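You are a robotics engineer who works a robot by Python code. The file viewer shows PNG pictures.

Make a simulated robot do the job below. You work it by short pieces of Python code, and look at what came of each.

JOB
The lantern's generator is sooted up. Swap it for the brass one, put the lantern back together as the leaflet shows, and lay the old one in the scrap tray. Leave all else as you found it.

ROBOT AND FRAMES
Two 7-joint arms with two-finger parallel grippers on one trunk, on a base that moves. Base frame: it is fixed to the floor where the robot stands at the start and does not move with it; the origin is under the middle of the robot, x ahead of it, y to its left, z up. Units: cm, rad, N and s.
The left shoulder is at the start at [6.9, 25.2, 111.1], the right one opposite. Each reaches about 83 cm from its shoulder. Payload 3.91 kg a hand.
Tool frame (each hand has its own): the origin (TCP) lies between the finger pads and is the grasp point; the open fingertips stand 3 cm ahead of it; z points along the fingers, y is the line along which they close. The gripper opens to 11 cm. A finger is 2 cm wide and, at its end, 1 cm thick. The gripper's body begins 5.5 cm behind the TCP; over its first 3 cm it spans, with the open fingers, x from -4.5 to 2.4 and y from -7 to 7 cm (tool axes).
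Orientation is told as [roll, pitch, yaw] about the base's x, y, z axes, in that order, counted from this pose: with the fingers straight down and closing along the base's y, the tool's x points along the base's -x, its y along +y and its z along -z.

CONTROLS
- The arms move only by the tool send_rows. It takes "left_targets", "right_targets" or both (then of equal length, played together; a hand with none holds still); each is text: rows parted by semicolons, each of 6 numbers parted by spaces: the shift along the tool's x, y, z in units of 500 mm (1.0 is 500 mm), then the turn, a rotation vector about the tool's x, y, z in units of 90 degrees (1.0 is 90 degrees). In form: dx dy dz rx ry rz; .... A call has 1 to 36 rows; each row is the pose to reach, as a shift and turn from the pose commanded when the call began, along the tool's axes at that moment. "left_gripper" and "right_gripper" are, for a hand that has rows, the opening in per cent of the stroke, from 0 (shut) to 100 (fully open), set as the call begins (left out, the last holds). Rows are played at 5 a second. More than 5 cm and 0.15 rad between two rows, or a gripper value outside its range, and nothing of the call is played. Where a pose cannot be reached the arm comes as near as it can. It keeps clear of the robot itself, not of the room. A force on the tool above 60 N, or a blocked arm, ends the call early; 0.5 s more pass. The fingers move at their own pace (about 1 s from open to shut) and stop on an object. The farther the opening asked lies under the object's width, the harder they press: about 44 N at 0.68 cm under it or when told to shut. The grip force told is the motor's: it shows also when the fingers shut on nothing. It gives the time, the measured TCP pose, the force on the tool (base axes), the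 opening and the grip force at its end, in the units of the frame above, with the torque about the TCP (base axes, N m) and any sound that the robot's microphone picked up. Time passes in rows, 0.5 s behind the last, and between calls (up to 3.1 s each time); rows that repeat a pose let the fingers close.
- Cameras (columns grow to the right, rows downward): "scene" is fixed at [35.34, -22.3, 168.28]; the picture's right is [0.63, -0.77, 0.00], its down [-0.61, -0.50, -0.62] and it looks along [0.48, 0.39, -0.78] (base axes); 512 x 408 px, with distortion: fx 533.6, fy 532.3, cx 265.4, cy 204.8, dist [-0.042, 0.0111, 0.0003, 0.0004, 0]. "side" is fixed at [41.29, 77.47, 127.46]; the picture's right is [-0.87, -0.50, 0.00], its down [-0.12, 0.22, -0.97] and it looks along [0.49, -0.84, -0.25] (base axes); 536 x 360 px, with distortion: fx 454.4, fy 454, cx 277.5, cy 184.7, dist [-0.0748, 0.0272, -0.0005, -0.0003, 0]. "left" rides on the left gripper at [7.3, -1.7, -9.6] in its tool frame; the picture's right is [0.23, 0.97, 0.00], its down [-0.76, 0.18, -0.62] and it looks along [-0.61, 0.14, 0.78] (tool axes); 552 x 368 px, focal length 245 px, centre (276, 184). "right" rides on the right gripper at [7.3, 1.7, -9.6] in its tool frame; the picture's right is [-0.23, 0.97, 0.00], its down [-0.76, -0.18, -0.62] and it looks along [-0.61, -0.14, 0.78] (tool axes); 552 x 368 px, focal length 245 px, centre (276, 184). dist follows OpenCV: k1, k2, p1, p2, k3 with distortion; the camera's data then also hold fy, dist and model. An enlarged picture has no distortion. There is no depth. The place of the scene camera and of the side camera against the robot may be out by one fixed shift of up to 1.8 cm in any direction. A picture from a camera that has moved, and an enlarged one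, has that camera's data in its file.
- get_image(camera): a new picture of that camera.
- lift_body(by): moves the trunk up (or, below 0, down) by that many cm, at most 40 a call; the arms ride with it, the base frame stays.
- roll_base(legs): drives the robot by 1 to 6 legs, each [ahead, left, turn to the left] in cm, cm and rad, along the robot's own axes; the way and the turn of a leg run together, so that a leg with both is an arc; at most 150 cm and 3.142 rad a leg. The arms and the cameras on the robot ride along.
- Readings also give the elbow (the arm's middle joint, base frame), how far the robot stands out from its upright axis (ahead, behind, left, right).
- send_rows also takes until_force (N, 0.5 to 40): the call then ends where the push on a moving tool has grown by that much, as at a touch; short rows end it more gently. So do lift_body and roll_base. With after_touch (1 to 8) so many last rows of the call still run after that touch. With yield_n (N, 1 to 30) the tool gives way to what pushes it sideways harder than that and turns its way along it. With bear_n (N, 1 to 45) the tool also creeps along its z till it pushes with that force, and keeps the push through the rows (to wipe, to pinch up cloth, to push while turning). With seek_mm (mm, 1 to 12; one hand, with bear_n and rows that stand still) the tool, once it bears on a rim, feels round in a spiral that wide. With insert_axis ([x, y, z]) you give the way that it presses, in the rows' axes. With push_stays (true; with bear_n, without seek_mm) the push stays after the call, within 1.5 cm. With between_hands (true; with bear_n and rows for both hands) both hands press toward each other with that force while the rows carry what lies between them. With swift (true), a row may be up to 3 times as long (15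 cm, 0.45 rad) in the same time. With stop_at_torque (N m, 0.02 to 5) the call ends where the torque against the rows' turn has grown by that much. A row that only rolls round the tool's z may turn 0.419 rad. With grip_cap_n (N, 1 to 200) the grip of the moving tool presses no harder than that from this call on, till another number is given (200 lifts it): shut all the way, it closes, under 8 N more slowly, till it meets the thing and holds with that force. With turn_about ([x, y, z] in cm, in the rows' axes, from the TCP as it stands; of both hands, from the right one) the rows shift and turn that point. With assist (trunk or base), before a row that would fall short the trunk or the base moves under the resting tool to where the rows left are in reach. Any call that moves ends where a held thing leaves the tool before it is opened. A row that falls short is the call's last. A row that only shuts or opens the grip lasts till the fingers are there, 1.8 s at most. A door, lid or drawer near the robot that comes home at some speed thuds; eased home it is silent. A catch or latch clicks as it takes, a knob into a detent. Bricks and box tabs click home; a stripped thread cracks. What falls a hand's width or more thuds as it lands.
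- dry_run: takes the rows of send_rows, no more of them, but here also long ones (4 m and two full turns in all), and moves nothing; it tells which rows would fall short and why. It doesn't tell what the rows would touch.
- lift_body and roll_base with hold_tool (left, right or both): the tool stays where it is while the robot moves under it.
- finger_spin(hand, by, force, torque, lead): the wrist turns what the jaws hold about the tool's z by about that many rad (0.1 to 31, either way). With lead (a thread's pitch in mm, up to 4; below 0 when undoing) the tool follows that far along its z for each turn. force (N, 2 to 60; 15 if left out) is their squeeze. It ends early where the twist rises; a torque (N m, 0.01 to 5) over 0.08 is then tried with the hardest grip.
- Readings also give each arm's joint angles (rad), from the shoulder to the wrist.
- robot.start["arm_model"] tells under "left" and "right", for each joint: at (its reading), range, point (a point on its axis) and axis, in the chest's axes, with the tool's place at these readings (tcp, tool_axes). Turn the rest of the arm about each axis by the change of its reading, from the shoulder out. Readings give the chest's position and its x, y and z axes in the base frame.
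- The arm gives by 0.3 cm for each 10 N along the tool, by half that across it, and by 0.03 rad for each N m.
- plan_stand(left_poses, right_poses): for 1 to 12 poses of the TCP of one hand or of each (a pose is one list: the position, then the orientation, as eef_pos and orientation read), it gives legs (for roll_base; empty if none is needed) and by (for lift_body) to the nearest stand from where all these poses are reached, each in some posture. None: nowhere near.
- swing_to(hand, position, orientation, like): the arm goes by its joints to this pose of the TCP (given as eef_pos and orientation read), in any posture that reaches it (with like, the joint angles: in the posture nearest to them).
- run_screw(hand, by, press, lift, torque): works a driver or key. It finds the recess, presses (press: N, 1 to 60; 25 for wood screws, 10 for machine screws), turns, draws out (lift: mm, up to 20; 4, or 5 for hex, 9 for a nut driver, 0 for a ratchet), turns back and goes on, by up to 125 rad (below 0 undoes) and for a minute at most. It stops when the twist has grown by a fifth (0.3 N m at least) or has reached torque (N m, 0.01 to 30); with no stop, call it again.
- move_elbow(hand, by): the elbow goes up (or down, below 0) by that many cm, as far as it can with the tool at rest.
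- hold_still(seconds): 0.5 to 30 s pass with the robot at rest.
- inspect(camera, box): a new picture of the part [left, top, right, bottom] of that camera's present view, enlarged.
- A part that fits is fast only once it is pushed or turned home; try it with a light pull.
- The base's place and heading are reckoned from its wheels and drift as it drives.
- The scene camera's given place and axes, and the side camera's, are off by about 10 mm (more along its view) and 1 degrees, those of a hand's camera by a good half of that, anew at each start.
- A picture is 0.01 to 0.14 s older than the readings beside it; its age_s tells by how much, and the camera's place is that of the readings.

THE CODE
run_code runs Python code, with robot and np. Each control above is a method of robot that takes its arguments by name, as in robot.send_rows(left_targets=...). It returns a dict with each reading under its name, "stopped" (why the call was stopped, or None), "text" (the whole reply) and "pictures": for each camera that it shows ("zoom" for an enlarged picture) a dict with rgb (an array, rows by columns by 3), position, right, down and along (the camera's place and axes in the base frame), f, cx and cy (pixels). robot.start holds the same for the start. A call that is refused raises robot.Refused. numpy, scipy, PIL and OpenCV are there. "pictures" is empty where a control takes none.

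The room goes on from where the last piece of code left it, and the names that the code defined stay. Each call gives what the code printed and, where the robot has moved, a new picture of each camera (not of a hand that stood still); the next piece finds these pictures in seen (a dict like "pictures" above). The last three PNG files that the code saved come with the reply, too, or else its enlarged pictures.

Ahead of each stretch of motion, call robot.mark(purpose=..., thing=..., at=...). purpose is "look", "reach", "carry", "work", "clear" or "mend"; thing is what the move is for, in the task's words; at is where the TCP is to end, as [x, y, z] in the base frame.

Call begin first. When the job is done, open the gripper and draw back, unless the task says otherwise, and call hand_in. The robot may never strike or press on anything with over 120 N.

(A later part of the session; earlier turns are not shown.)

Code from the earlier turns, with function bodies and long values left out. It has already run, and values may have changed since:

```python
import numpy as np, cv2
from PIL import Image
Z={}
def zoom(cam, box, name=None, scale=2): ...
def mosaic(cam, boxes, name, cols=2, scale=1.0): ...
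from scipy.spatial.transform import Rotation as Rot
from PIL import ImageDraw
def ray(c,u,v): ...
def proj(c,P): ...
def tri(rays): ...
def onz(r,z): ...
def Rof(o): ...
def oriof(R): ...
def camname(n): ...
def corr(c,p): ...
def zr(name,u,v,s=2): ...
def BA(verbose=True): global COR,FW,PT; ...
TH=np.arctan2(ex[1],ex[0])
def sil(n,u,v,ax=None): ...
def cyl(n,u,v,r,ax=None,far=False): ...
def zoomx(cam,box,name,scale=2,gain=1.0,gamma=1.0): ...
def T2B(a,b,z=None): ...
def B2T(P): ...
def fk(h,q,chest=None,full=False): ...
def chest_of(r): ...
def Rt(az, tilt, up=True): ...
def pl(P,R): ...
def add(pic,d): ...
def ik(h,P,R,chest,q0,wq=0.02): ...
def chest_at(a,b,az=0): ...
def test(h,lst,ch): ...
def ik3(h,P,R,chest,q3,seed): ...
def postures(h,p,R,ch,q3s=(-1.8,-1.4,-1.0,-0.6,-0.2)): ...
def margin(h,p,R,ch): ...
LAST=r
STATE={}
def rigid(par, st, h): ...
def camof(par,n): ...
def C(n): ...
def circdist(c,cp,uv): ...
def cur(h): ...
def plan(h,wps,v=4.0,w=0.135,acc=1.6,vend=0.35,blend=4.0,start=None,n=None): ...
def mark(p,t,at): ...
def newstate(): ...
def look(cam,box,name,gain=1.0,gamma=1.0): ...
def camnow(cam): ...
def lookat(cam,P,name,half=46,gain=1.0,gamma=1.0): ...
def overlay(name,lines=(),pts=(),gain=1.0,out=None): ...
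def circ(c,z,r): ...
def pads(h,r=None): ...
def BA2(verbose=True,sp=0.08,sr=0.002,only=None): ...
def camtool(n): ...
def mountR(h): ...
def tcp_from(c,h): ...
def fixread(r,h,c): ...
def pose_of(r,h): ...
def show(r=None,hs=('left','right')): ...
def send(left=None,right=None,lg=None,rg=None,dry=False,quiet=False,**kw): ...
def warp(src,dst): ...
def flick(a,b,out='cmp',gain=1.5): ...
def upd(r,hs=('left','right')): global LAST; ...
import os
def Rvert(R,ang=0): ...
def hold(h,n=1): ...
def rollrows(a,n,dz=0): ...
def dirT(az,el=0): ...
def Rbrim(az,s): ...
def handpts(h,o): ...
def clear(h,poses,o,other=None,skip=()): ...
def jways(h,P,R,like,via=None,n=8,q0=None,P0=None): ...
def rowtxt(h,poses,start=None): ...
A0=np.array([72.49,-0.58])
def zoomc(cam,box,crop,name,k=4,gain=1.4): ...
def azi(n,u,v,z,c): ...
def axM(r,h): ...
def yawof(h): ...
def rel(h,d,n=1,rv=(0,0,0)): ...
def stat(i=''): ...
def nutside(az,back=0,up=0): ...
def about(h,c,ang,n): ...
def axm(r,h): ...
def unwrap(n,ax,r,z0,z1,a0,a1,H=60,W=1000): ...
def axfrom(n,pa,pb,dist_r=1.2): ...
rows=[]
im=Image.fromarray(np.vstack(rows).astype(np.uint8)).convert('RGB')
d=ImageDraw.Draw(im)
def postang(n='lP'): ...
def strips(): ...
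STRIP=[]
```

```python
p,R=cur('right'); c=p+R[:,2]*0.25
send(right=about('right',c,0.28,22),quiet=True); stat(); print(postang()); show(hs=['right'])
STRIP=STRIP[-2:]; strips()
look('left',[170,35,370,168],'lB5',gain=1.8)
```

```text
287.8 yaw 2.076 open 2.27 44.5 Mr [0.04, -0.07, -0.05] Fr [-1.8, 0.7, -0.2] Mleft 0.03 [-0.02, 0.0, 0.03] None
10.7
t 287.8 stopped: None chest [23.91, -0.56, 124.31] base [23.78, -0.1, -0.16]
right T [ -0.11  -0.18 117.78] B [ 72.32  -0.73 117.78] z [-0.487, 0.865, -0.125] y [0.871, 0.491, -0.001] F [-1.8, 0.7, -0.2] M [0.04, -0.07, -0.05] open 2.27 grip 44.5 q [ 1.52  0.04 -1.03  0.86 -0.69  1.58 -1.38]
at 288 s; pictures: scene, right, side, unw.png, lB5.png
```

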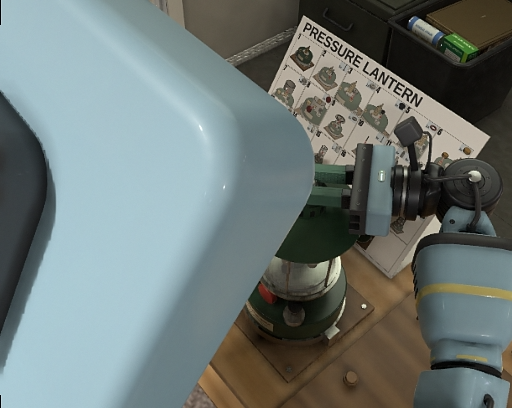

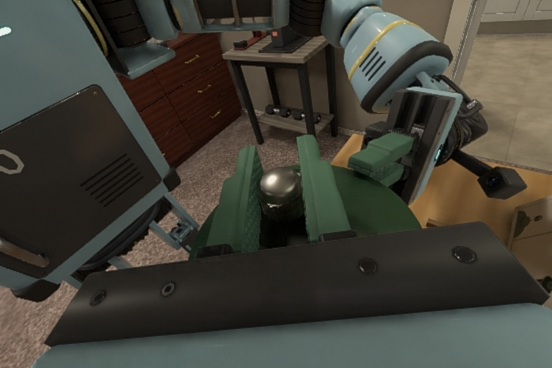

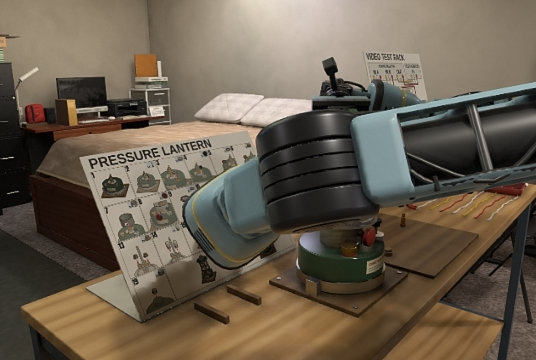

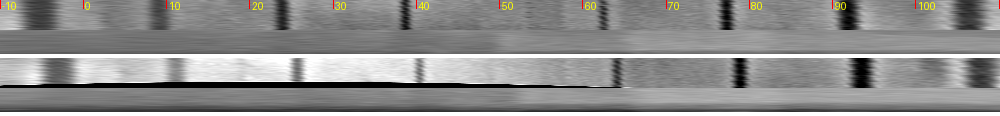

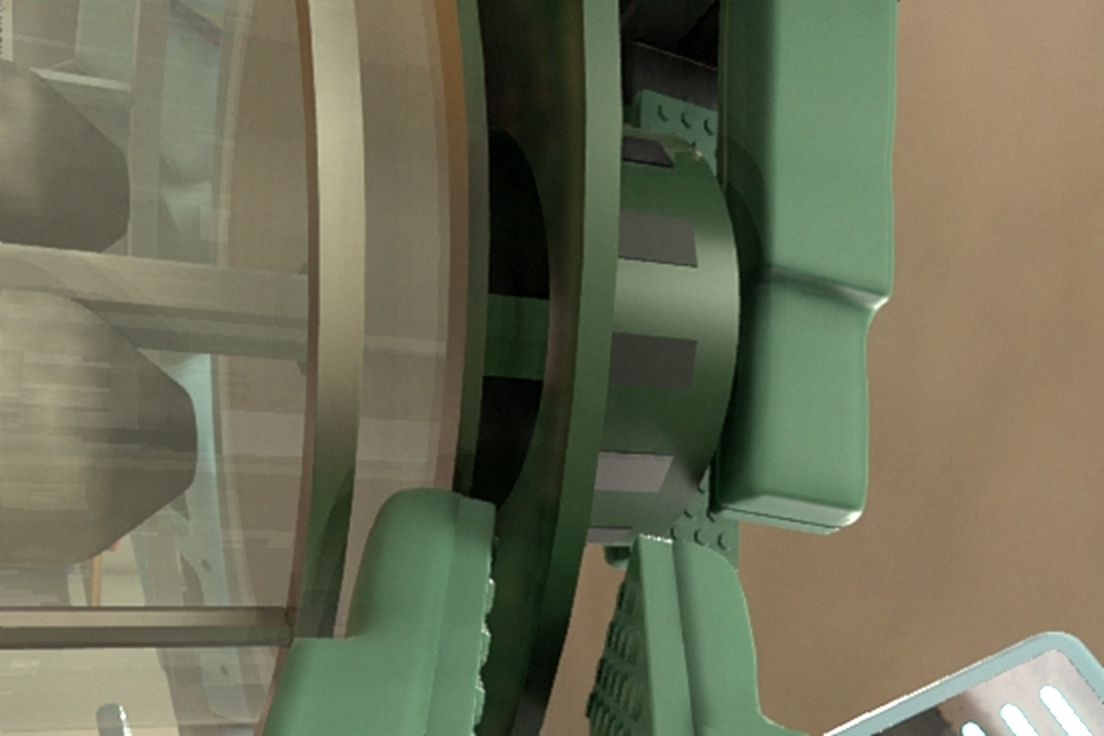

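```python
p,R=cur('right'); azr=np.degrees(np.arctan2(R[1,2],R[0,2])-TH); print(azr)
NA=np.array([72.42,-0.55])
w=[(np.r_[NA,116.75+3*np.cos(np.radians(t))+1.1*np.sin(np.radians(t))],Rt(azr-(83-t)*0.4,t)) for t in (72,60,48,36,24,12)]
RV=Rt(azr-33,0)
pr=hold('right',1)+plan('right',w+[(np.r_[NA,119.62],RV)],w=0.12)
pl0,RL0=cur('left'); pb=pl0-4.5*RL0[:,2]
RH=Rt(45,0,False)
wl=jways('left',T2B(-4,24,125),RH,[2.2,0.9,-1.55,1.7,-1.25,1.9,-1.5],via=[T2B(0,21,115)],P0=pb)
pL=plan('left',[(pb,RL0)]+wl,w=0.13,blend=[1.5]+[4]*8)
clear('right',pr,3.8,pL,skip=('post','nut')); clear('left',pL[3:],1.2,None)
r=send(left=pL,right=pr,dry=True)
```

```text
128.57207712563584
q1 [ 2.22  0.95 -1.54  1.69 -1.27  1.91 -1.55] err 0.00 0.000
Traceback (most recent call last):
  File "code77", line 10, in <module>
    pL=plan('left',[(pb,RL0)]+wl,w=0.13,blend=[1.5]+[4]*8)
  File "code30", line 13, in plan
    bl=np.broadcast_to(blend,(max(len(S)-2,1),))
ValueError: operands could not be broadcast together with remapped shapes [original->remapped]: (9,)  and requested shape (8,)
at 288 s; pictures: none, as the robot has not moved
```

```python
pL=plan('left',[(pb,RL0)]+wl,w=0.13,blend=[1.5]+[4]*7)
clear('right',pr,3.8,pL,skip=('post','nut')); clear('left',pL[3:],1.2,None)
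r=robot.dry_run(left_targets=rowtxt('left',pL+[pL[-1]]*max(0,len(pr)-len(pL))),right_targets=rowtxt('right',pr+[pr[-1]]*max(0,len(pL)-len(pr)))); print(r['text'],len(pL),len(pr))
if 'every row' in r['text']:
    mark('reach','lantern top nut',np.r_[NA,119.62])
    send(left=pL,right=pr,rg=35)
    look('side',[299,91,391,153],'sdN7',gain=1.5); look('side',[300,178,390,238],'sdH8',gain=2); flick('sdH','sdH8','cmp2',2); os.remove('sdH8.png')
    look('right',[205,85,355,205],'rK12',gain=2)
```

```text
{'hood': (1.0, 0), 'crown': (0.2, 0), 'cage': (3.5, 0), 'globe': (2.7, 0), 'other': (5.6, 0)}
{'hood': (4.0, 0), 'cage': (5.6, 0)}
every row is in reach 25 17
t 293.2 stopped: None chest [23.92, -0.59, 124.28] base [23.78, -0.11, -0.16]
left T [ -4.07  24.28 124.85] B [ 72.32  24.05 124.85] z [0.005, 0.001, -1.0] y [-0.591, 0.807, -0.002] F [0.3, -0.3, -0.3] M [-0.03, -0.01, 0.02] open 1.19 grip 0.1 q [ 2.43  0.94 -1.82  1.7  -1.18  1.79 -1.59]
right T [  0.     0.22 119.9 ] B [ 72.5   -0.36 119.9 ] z [-0.004, -0.002, -1.0] y [0.998, -0.057, -0.004] F [0.5, 0.4, -0.1] M [0.01, -0.01, -0.02] open 3.88 grip 0.0 q [ 2.13 -0.11 -1.61  1.02 -1.24  1.68 -0.53]
at 293 s; pictures: scene, right, left, side, sdN7.png, cmp2.png, rK12.png
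```

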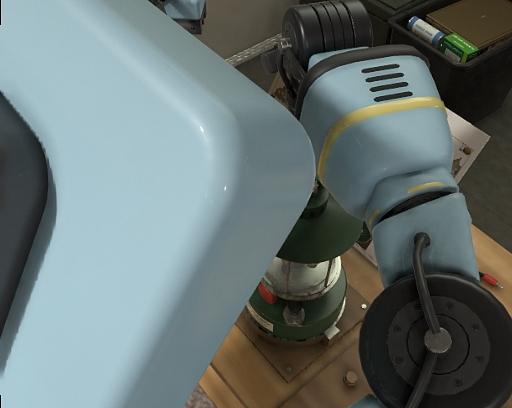

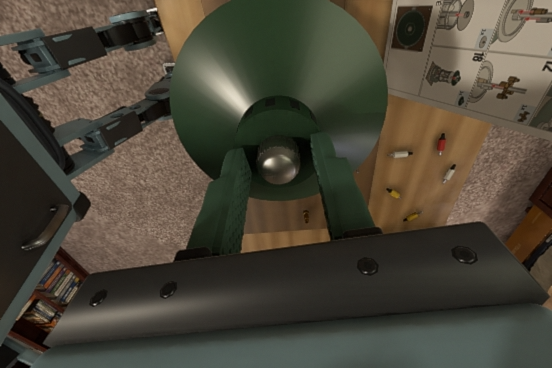

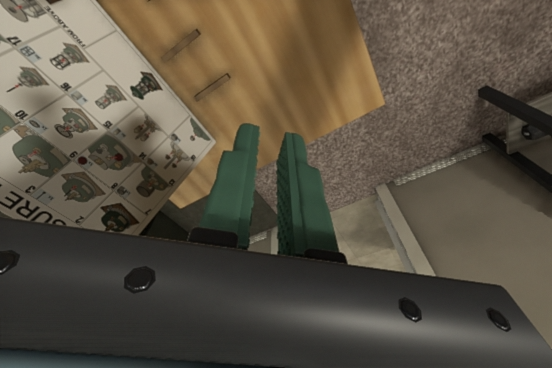

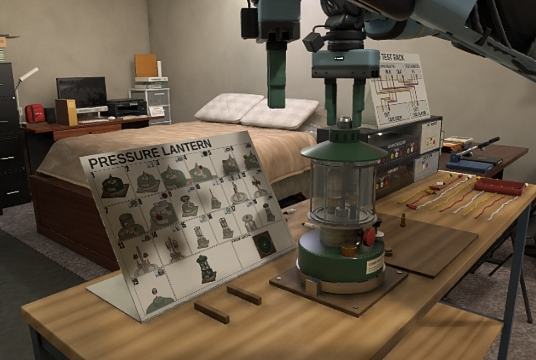

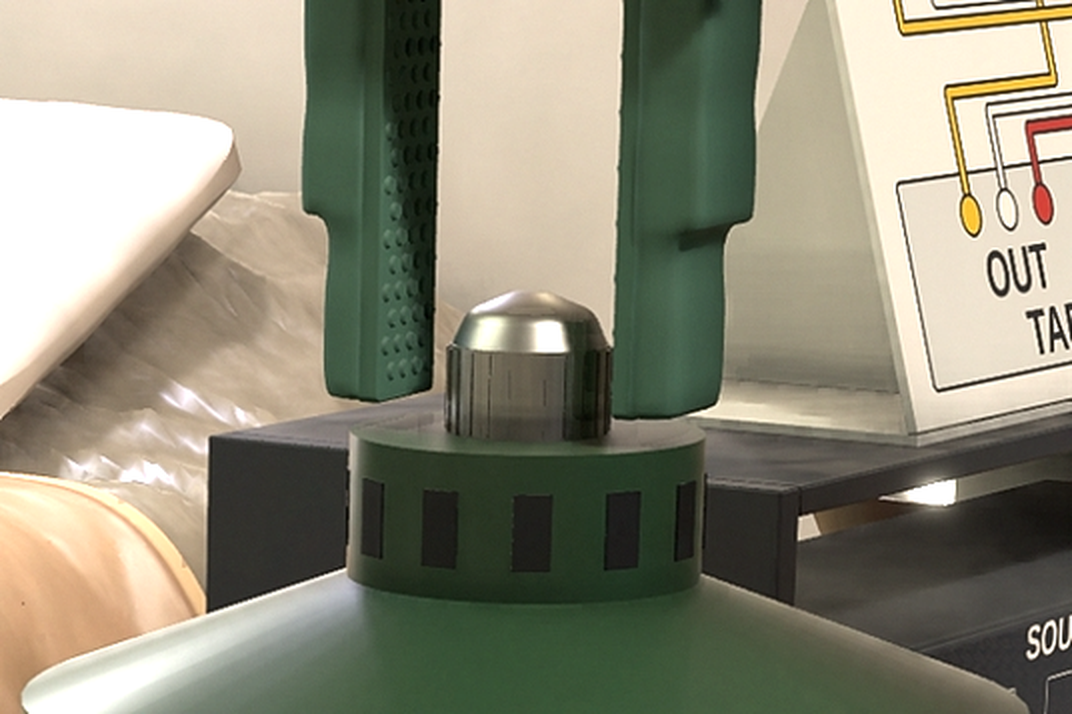

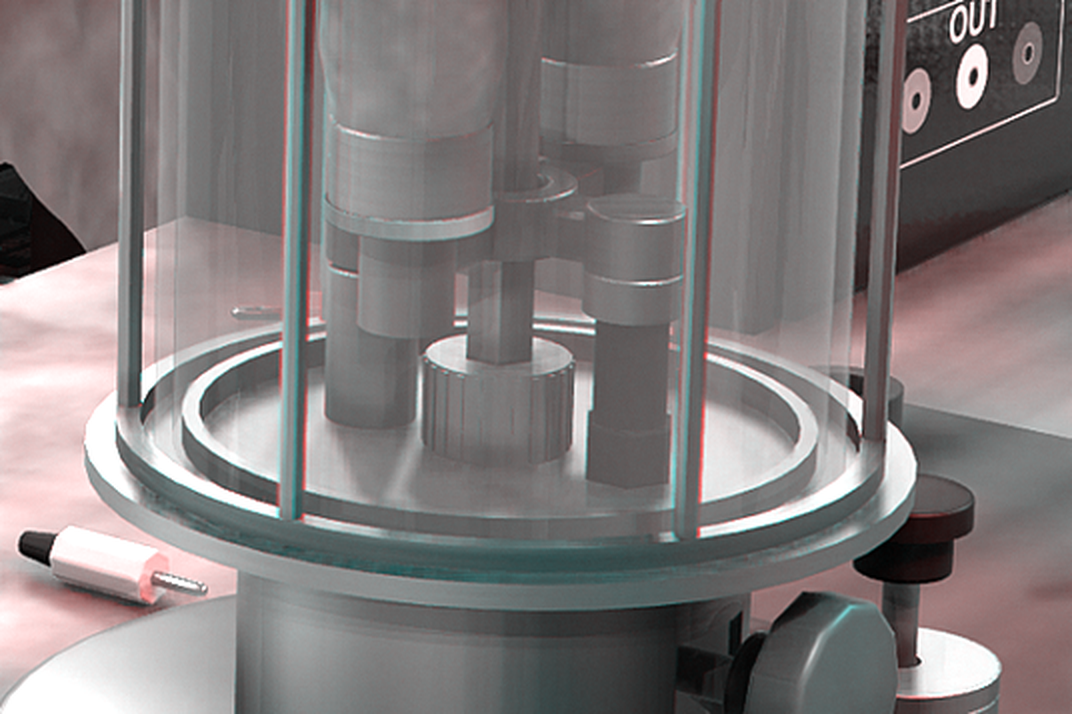

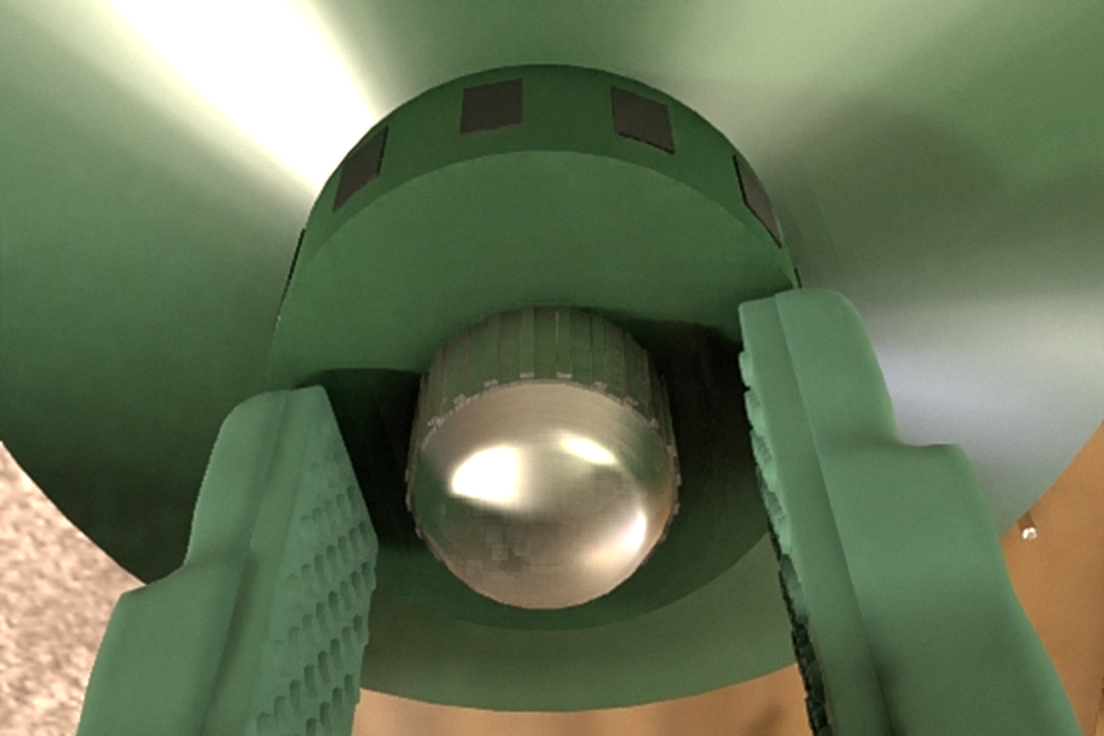

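```python
mark('work','lantern top nut',np.r_[NA,120.3])
p,R=cur('right'); Rv=Rvert(R); P=np.array([72.42,-0.50,119.62])
angs=np.cumsum([0,0,0]+[0.02]*8+[0.04]*6+[0.08]*5+[0.13]*8)
send(right=[(P,Rv@Rot.from_rotvec([0,0,-a]).as_matrix()) for a in angs],rg=0,grip_cap_n=25)
look('side',[299,91,391,153],'sdN8',gain=1.5); look('side',[300,178,390,238],'sdH9',gain=2); flick('sdH8','sdH9','cmp2',2); os.remove('sdH9.png')
```

```text
t 299.6 stopped: None chest [23.9, -0.56, 124.28] base [23.78, -0.11, -0.16]
right T [  0.04  -0.17 119.71] B [ 72.48  -0.74 119.71] z [0.002, 0.004, -1.0] y [-0.213, 0.977, 0.004] F [-1.4, 1.8, 0.7] M [0.04, 0.01, -0.01] open 2.39 grip 26.2 q [ 2.06 -0.1  -1.48  1.04 -1.37  1.74 -2.34]
at 300 s; pictures: scene, right, side, sdN8.png, cmp2.png
```

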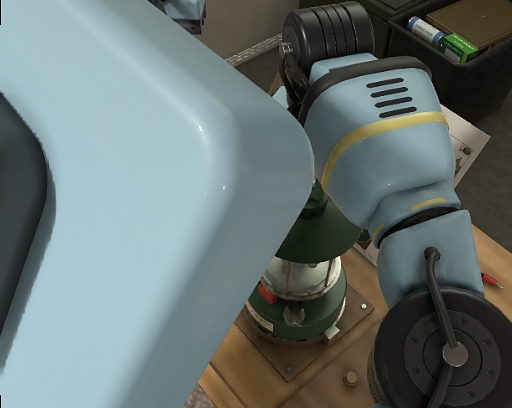

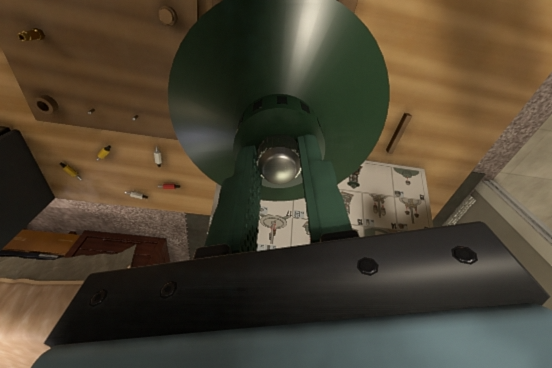

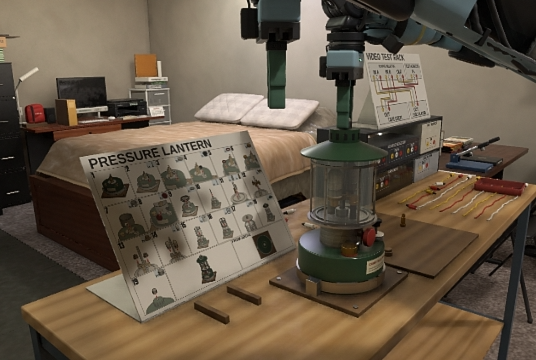

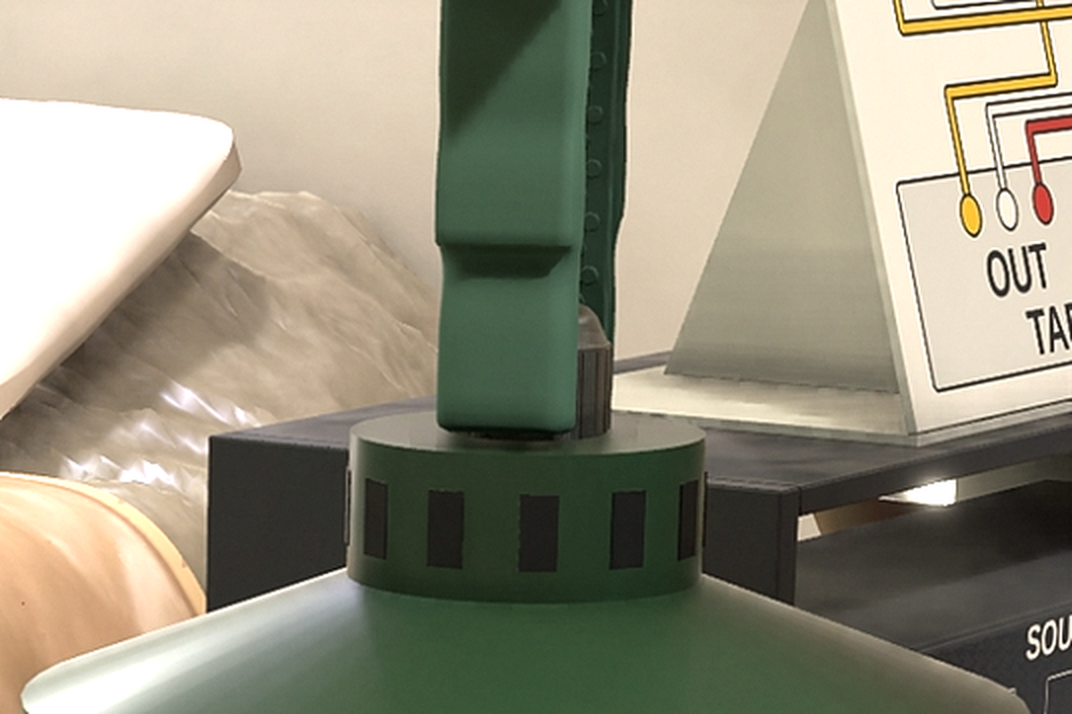

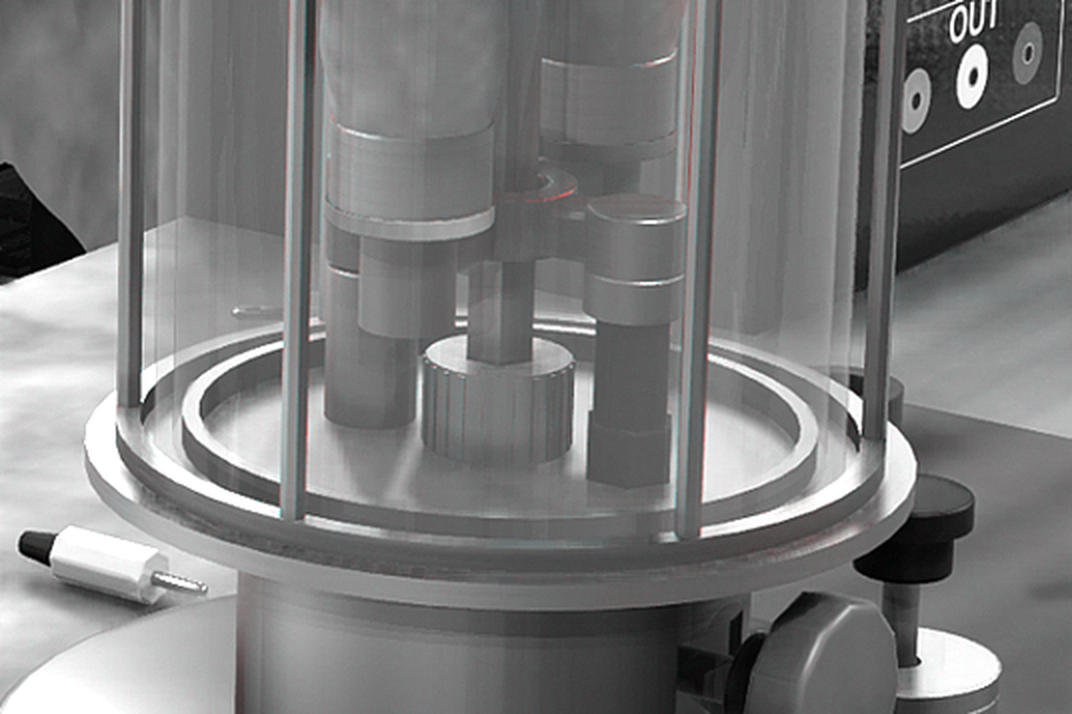

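```python
mark('work','lantern top nut',np.r_[NA,120.3])
upd(robot.finger_spin(hand='right',by=-31,force=15,lead=-1.0)); show(hs=['right'])
look('side',[299,91,391,153],'sdN9',gain=1.5); look('side',[300,178,390,238],'sdH10',gain=2); flick('sdH8','sdH10','cmp2',2); os.remove('sdH10.png')
```

```text
t 368.4 stopped: None chest [24.04, -0.6, 124.06] base [23.78, -0.11, -0.16]
right T [ -0.01  -0.06 119.75] B [ 72.44  -0.63 119.75] z [-0.016, 0.006, -1.0] y [-0.382, 0.924, 0.012] F [0.8, -0.6, -0.1] M [0.03, 0.01, 0.03] open 3.82 grip 0.0 q [ 2.02 -0.11 -1.41  1.03 -1.43  1.8  -2.52]
['left_mean force: [0.16, -0.06, -0.02]', 'right_mean force: [0.0, 0.09, 0.09]', 'fingers rolled: -15.882', 'strokes: 6']
at 368 s; pictures: scene, right, side, sdN9.png, cmp2.png
```

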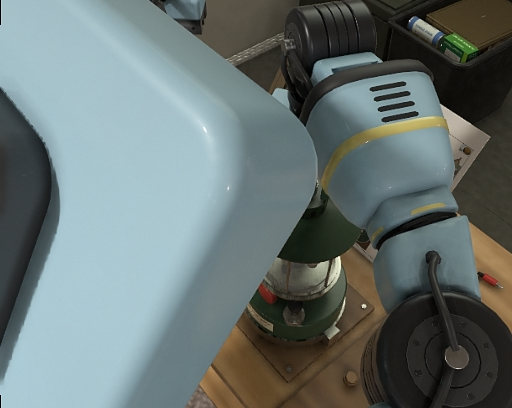

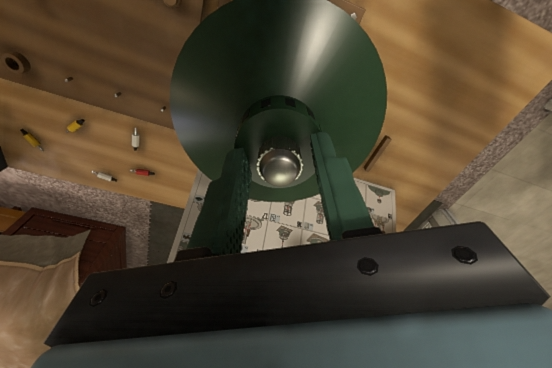

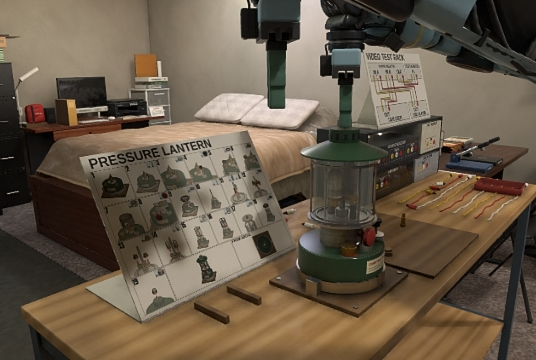

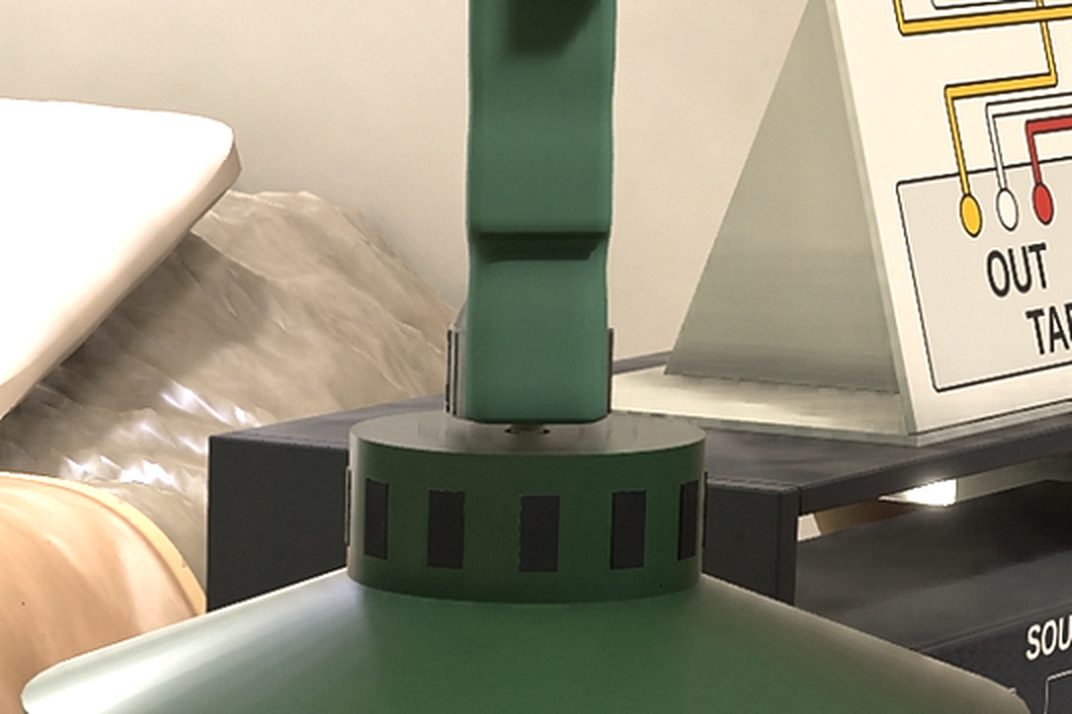

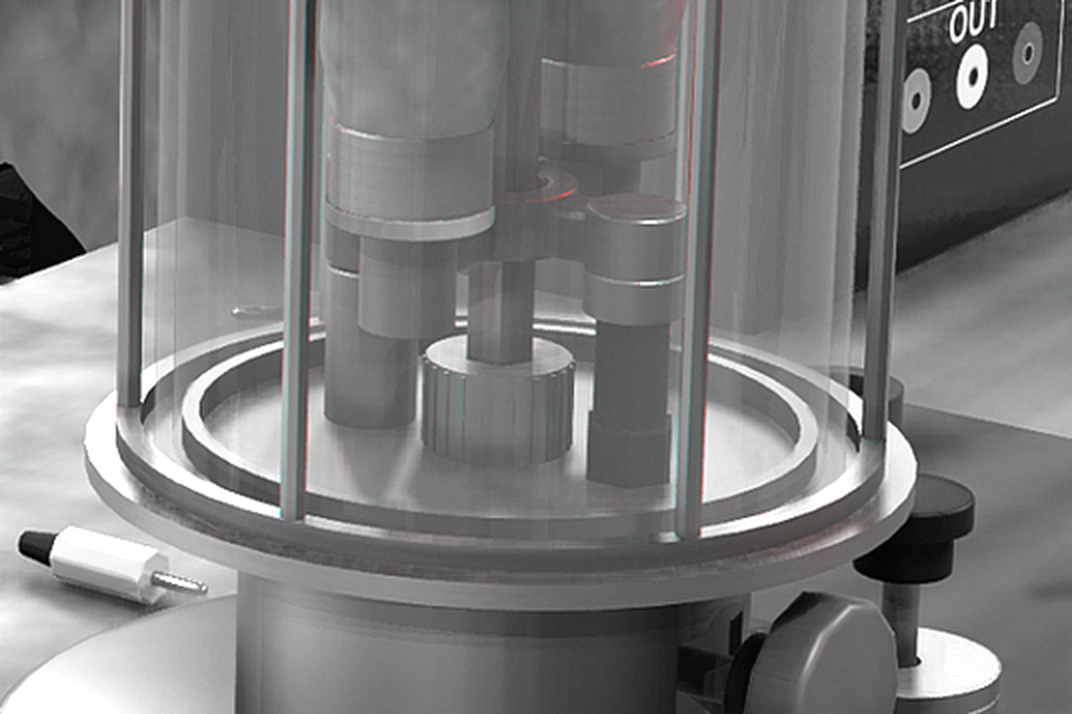

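```python
mark('work','lantern top nut',np.r_[NA,120.5])
upd(robot.finger_spin(hand='right',by=-31,force=15,lead=-1.0)); show(hs=['right'])
look('side',[299,91,391,153],'sdN10',gain=1.5)
```

```text
t 445.0 stopped: None chest [24.04, -0.6, 124.06] base [23.78, -0.11, -0.16]
right T [  0.07  -0.22 119.96] B [ 72.49  -0.8  119.96] z [-0.021, 0.012, -1.0] y [0.95, -0.313, -0.023] F [-0.2, -0.2, 0.0] M [0.01, -0.01, 0.01] open 3.8 grip 0.0 q [ 2.06 -0.11 -1.47  1.02 -1.36  1.76 -0.25]
['left_mean force: [-0.03, -0.03, -0.06]', 'right_mean force: [0.27, 0.42, -0.01]', 'fingers rolled: -14.469', 'strokes: 7']
at 445 s; pictures: scene, right, side, sdN10.png
```

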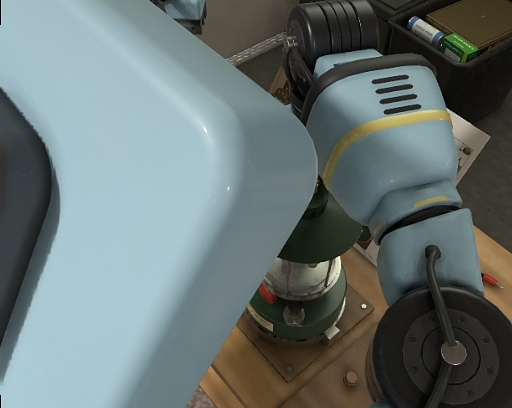

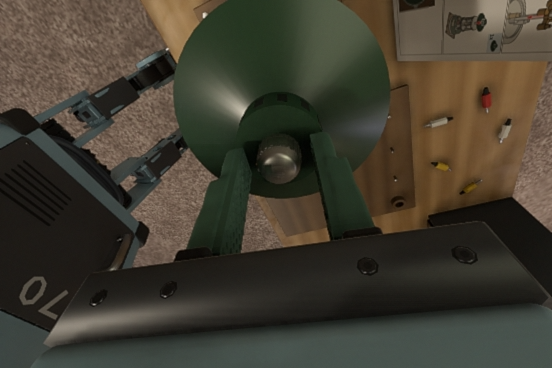

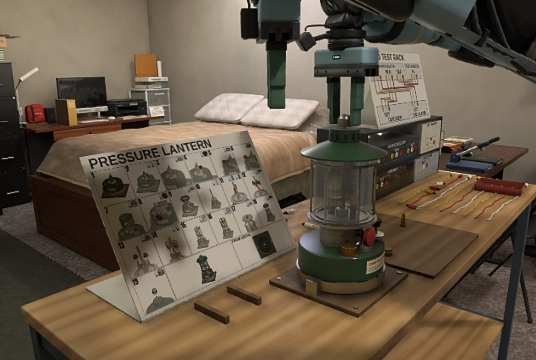

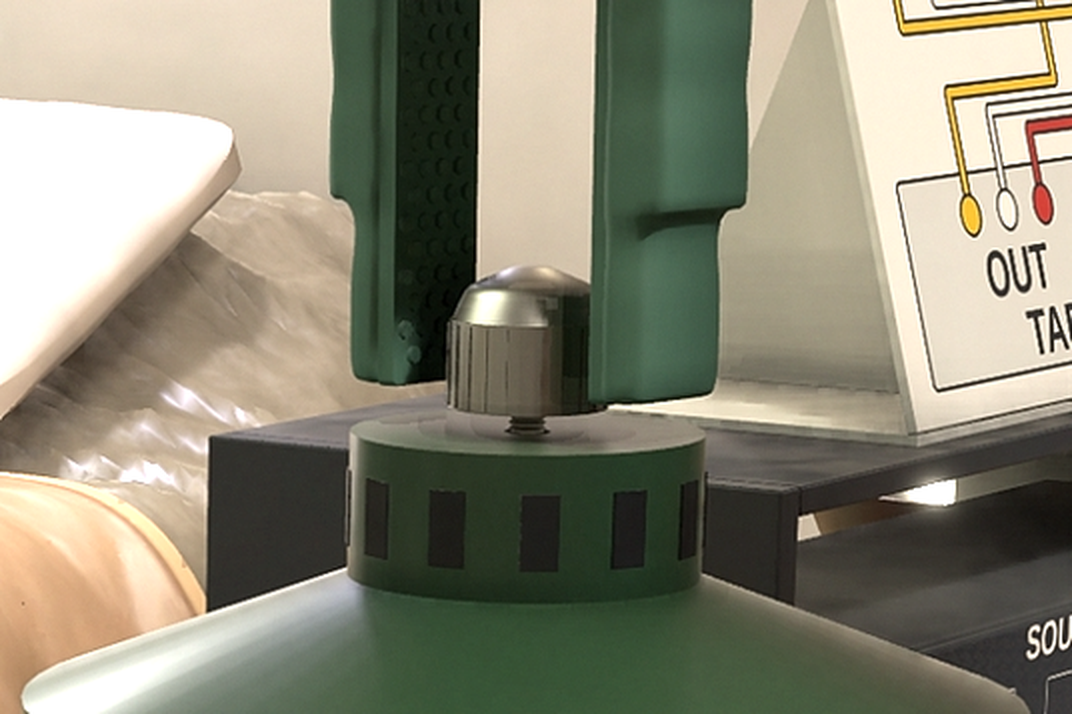

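```python
p,R=cur('right'); Rv=Rvert(R); P=np.array([72.44,-0.55,120.0])
mark('carry','lantern top nut',P+[0,0,3])
send(right=[(P,Rv)]*3,rg=0,grip_cap_n=20)
NUTG=cur('right'); look('right',[205,85,355,205],'rNutG',gain=2); os.remove('rNutG.png')
send(right=plan('right',[(NUTG[0]+[0,0,1.5],Rv)],v=0.4),until_force=6)
look('side',[299,85,391,147],'sdN11',gain=1.5)
```

```text
t 446.3 stopped: None chest [24.09, -0.6, 124.05] base [23.79, -0.11, -0.16]
right T [ -0.07   0.05 119.95] B [ 72.4   -0.51 119.95] z [0.004, 0.001, -1.0] y [0.949, -0.314, 0.003] F [2.4, 0.6, 1.8] M [0.0, 0.01, 0.04] open 2.41 grip 15.7 q [ 2.07 -0.11 -1.48  1.04 -1.37  1.76 -0.24]
['left_mean force: [0.17, -0.19, -0.07]', 'right_mean force: [0.85, -0.27, 0.09]']
t 447.2 stopped: stopped in row 2 (right hand): the force on the tool changed by as much as was asked; the commanded pose now lies on the row's line, as far along as the tool got chest [24.03, -0.6, 124.07] base [23.78, -0.1, -0.16]
right T [ -0.08   0.01 120.16] B [ 72.38  -0.55 120.16] z [0.003, 0.0, -1.0] y [0.95, -0.313, 0.003] F [-0.8, -0.7, 2.5] M [-0.03, 0.0, -0.01] open 2.41 grip 17.2 q [ 2.07 -0.11 -1.48  1.03 -1.37  1.76 -0.24]
["stopped in row 2 (right hand): the force on the tool changed by as much as was asked; the commanded pose now lies on the row's line, as far along as the tool got"]
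at 447 s; pictures: scene, right, side, sdN11.png
```

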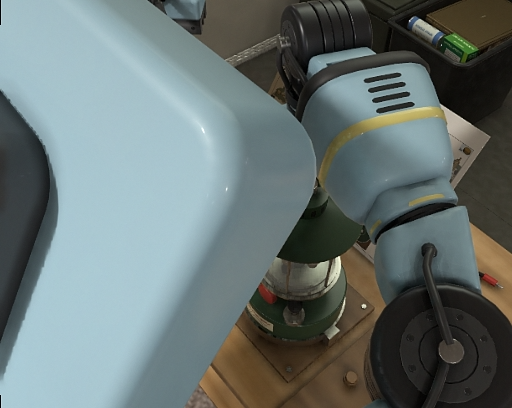

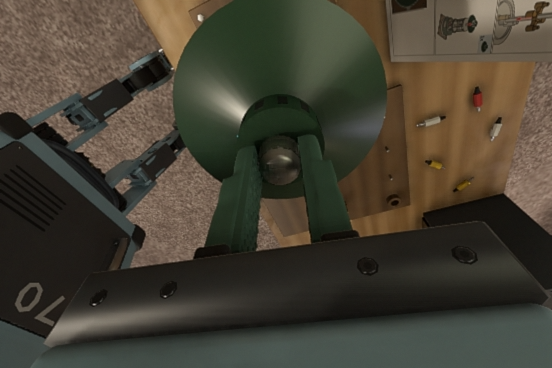

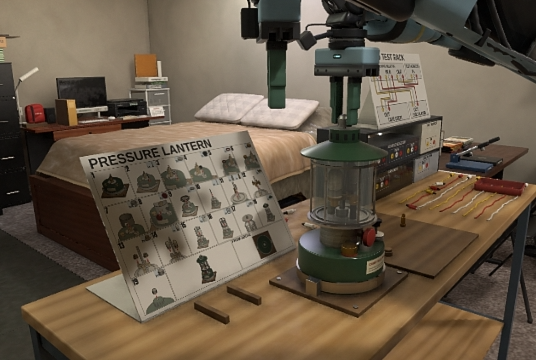

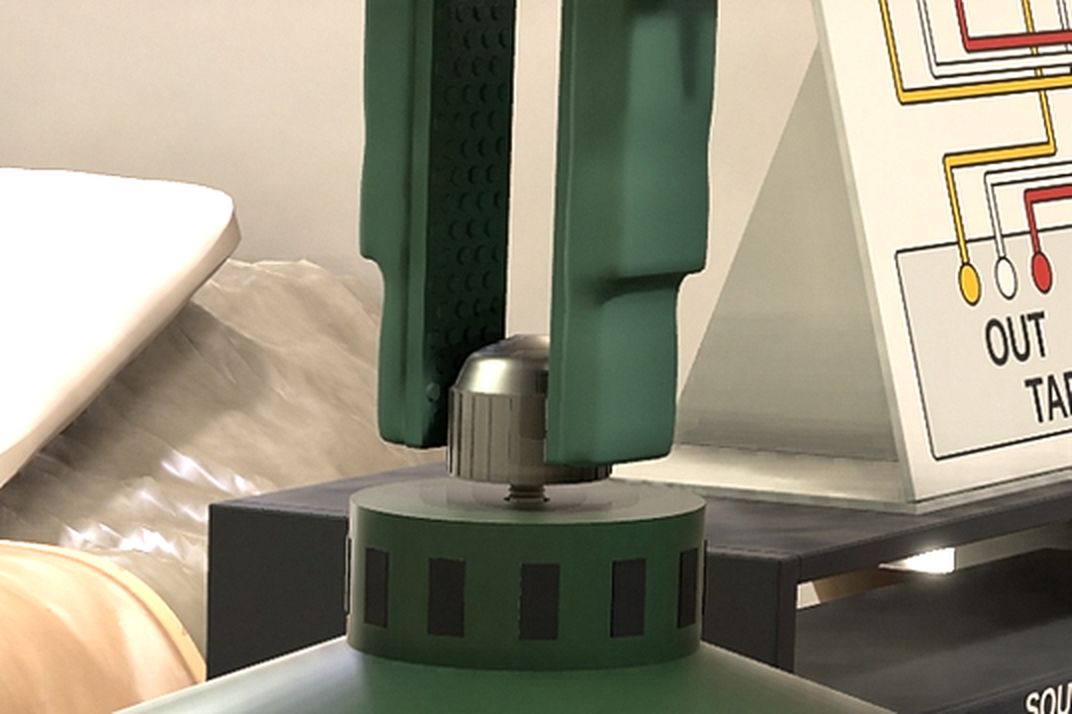

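```python
mark('work','lantern top nut',cur('right')[0]+[0,0,0.5])
upd(robot.send_rows(right_targets=rollrows(-0.5,4,dz=-0.3),right_gripper=0,grip_cap_n=40,stop_at_torque=0.3)); show(hs=['right'])
look('side',[299,85,391,147],'sdN12',gain=1.5)
```

```text
t 448.4 stopped: None chest [24.04, -0.6, 124.05] base [23.78, -0.1, -0.16]
right T [ -0.07   0.09 120.44] B [ 72.4   -0.47 120.44] z [0.002, 0.001, -1.0] y [0.983, 0.185, 0.002] F [0.0, -0.7, 0.4] M [0.01, -0.03, 0.01] open 2.36 grip 42.5 q [ 2.06 -0.12 -1.45  1.03 -1.39  1.78 -0.74]
at 448 s; pictures: scene, right, side, sdN12.png
```

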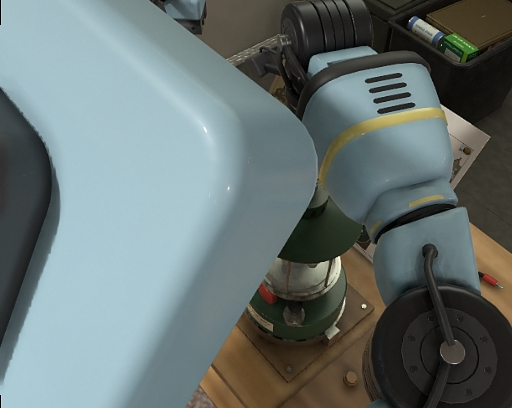

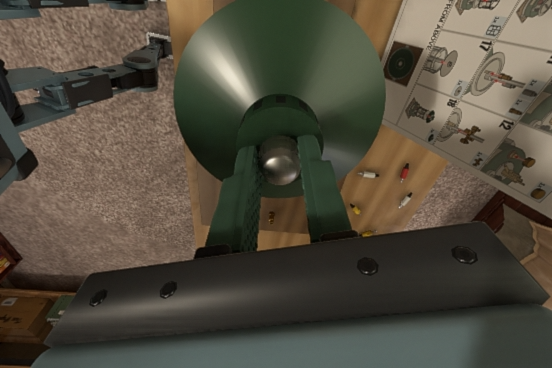

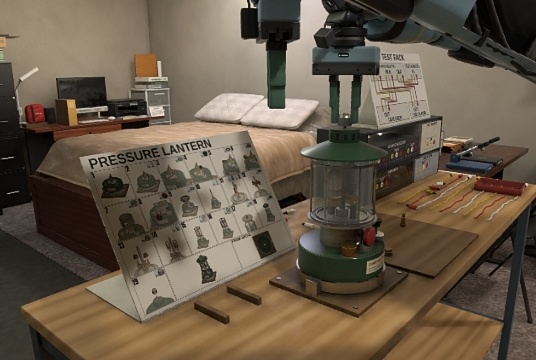

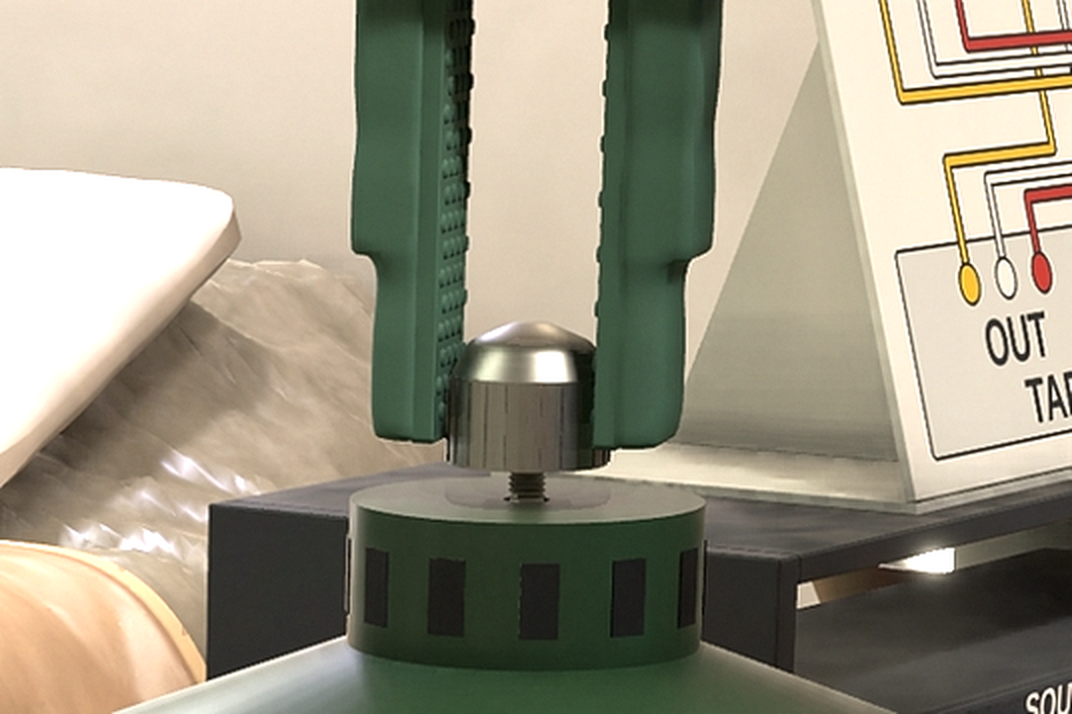

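```python
look('right',[205,85,355,205],'rNutG',gain=2); os.remove('rNutG.png')
p,R=cur('right'); RND=Rt(0,0,False); PND=T2B(-9,-18,90.26)
pr=plan('right',[(p+[0,0,3.2],R),(T2B(-7.5,-16,122),Rt(-20,0,False)),(T2B(-9,-18,110),RND),(PND+[0,0,1.0],RND)],blend=[1.5,7,6])
clear('right',pr,2.4,[cur('left')],skip=('post','nut'))
mark('carry','lantern top nut',PND)
send(right=pr)
send(right=plan('right',[(PND-[0,0,0.5],RND)],v=0.3),until_force=2.5)
lookat('scene',PND-[0,0,2.5],'scNut',gain=1.3)
look('side',[299,95,391,157],'sdTip',gain=1.5)
```

```text
{'hood': (3.8, 11), 'crown': (2.3, 0), 'cage': (5.8, 17), 'plate': (5.3, 17), 'tank': (3.4, 17), 'pump': (4.8, 15), 'table': (1.6, 17), 'other': (5.6, 1)}
t 452.4 stopped: None chest [24.04, -0.61, 124.07] base [23.78, -0.11, -0.16]
right T [ -8.9  -17.96  91.21] B [ 60.81 -16.88  91.21] z [-0.007, -0.003, -1.0] y [0.165, 0.986, -0.004] F [-1.2, 0.2, -1.0] M [-0.03, -0.04, 0.01] open 2.36 grip 42.2 q [ 1.58  0.52 -1.73  1.9  -1.83  1.39 -1.72]
t 453.9 stopped: stopped in row 5 (right hand): the force on the tool changed by as much as was asked; the commanded pose now lies on the row's line, as far along as the tool got chest [24.03, -0.6, 124.06] base [23.78, -0.11, -0.16]
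right T [ -9.27 -17.89  90.16] B [ 60.45 -16.75  90.16] z [0.001, 0.003, -1.0] y [0.156, 0.988, 0.004] F [1.0, -0.3, -0.5] M [-0.03, 0.05, 0.01] open 2.36 grip 42.5 q [ 1.56  0.52 -1.74  1.9  -1.86  1.37 -1.73]
["stopped in row 5 (right hand): the force on the tool changed by as much as was asked; the commanded pose now lies on the row's line, as far along as the tool got"]
at 454 s; pictures: scene, right, side, scNut.png, sdTip.png
```

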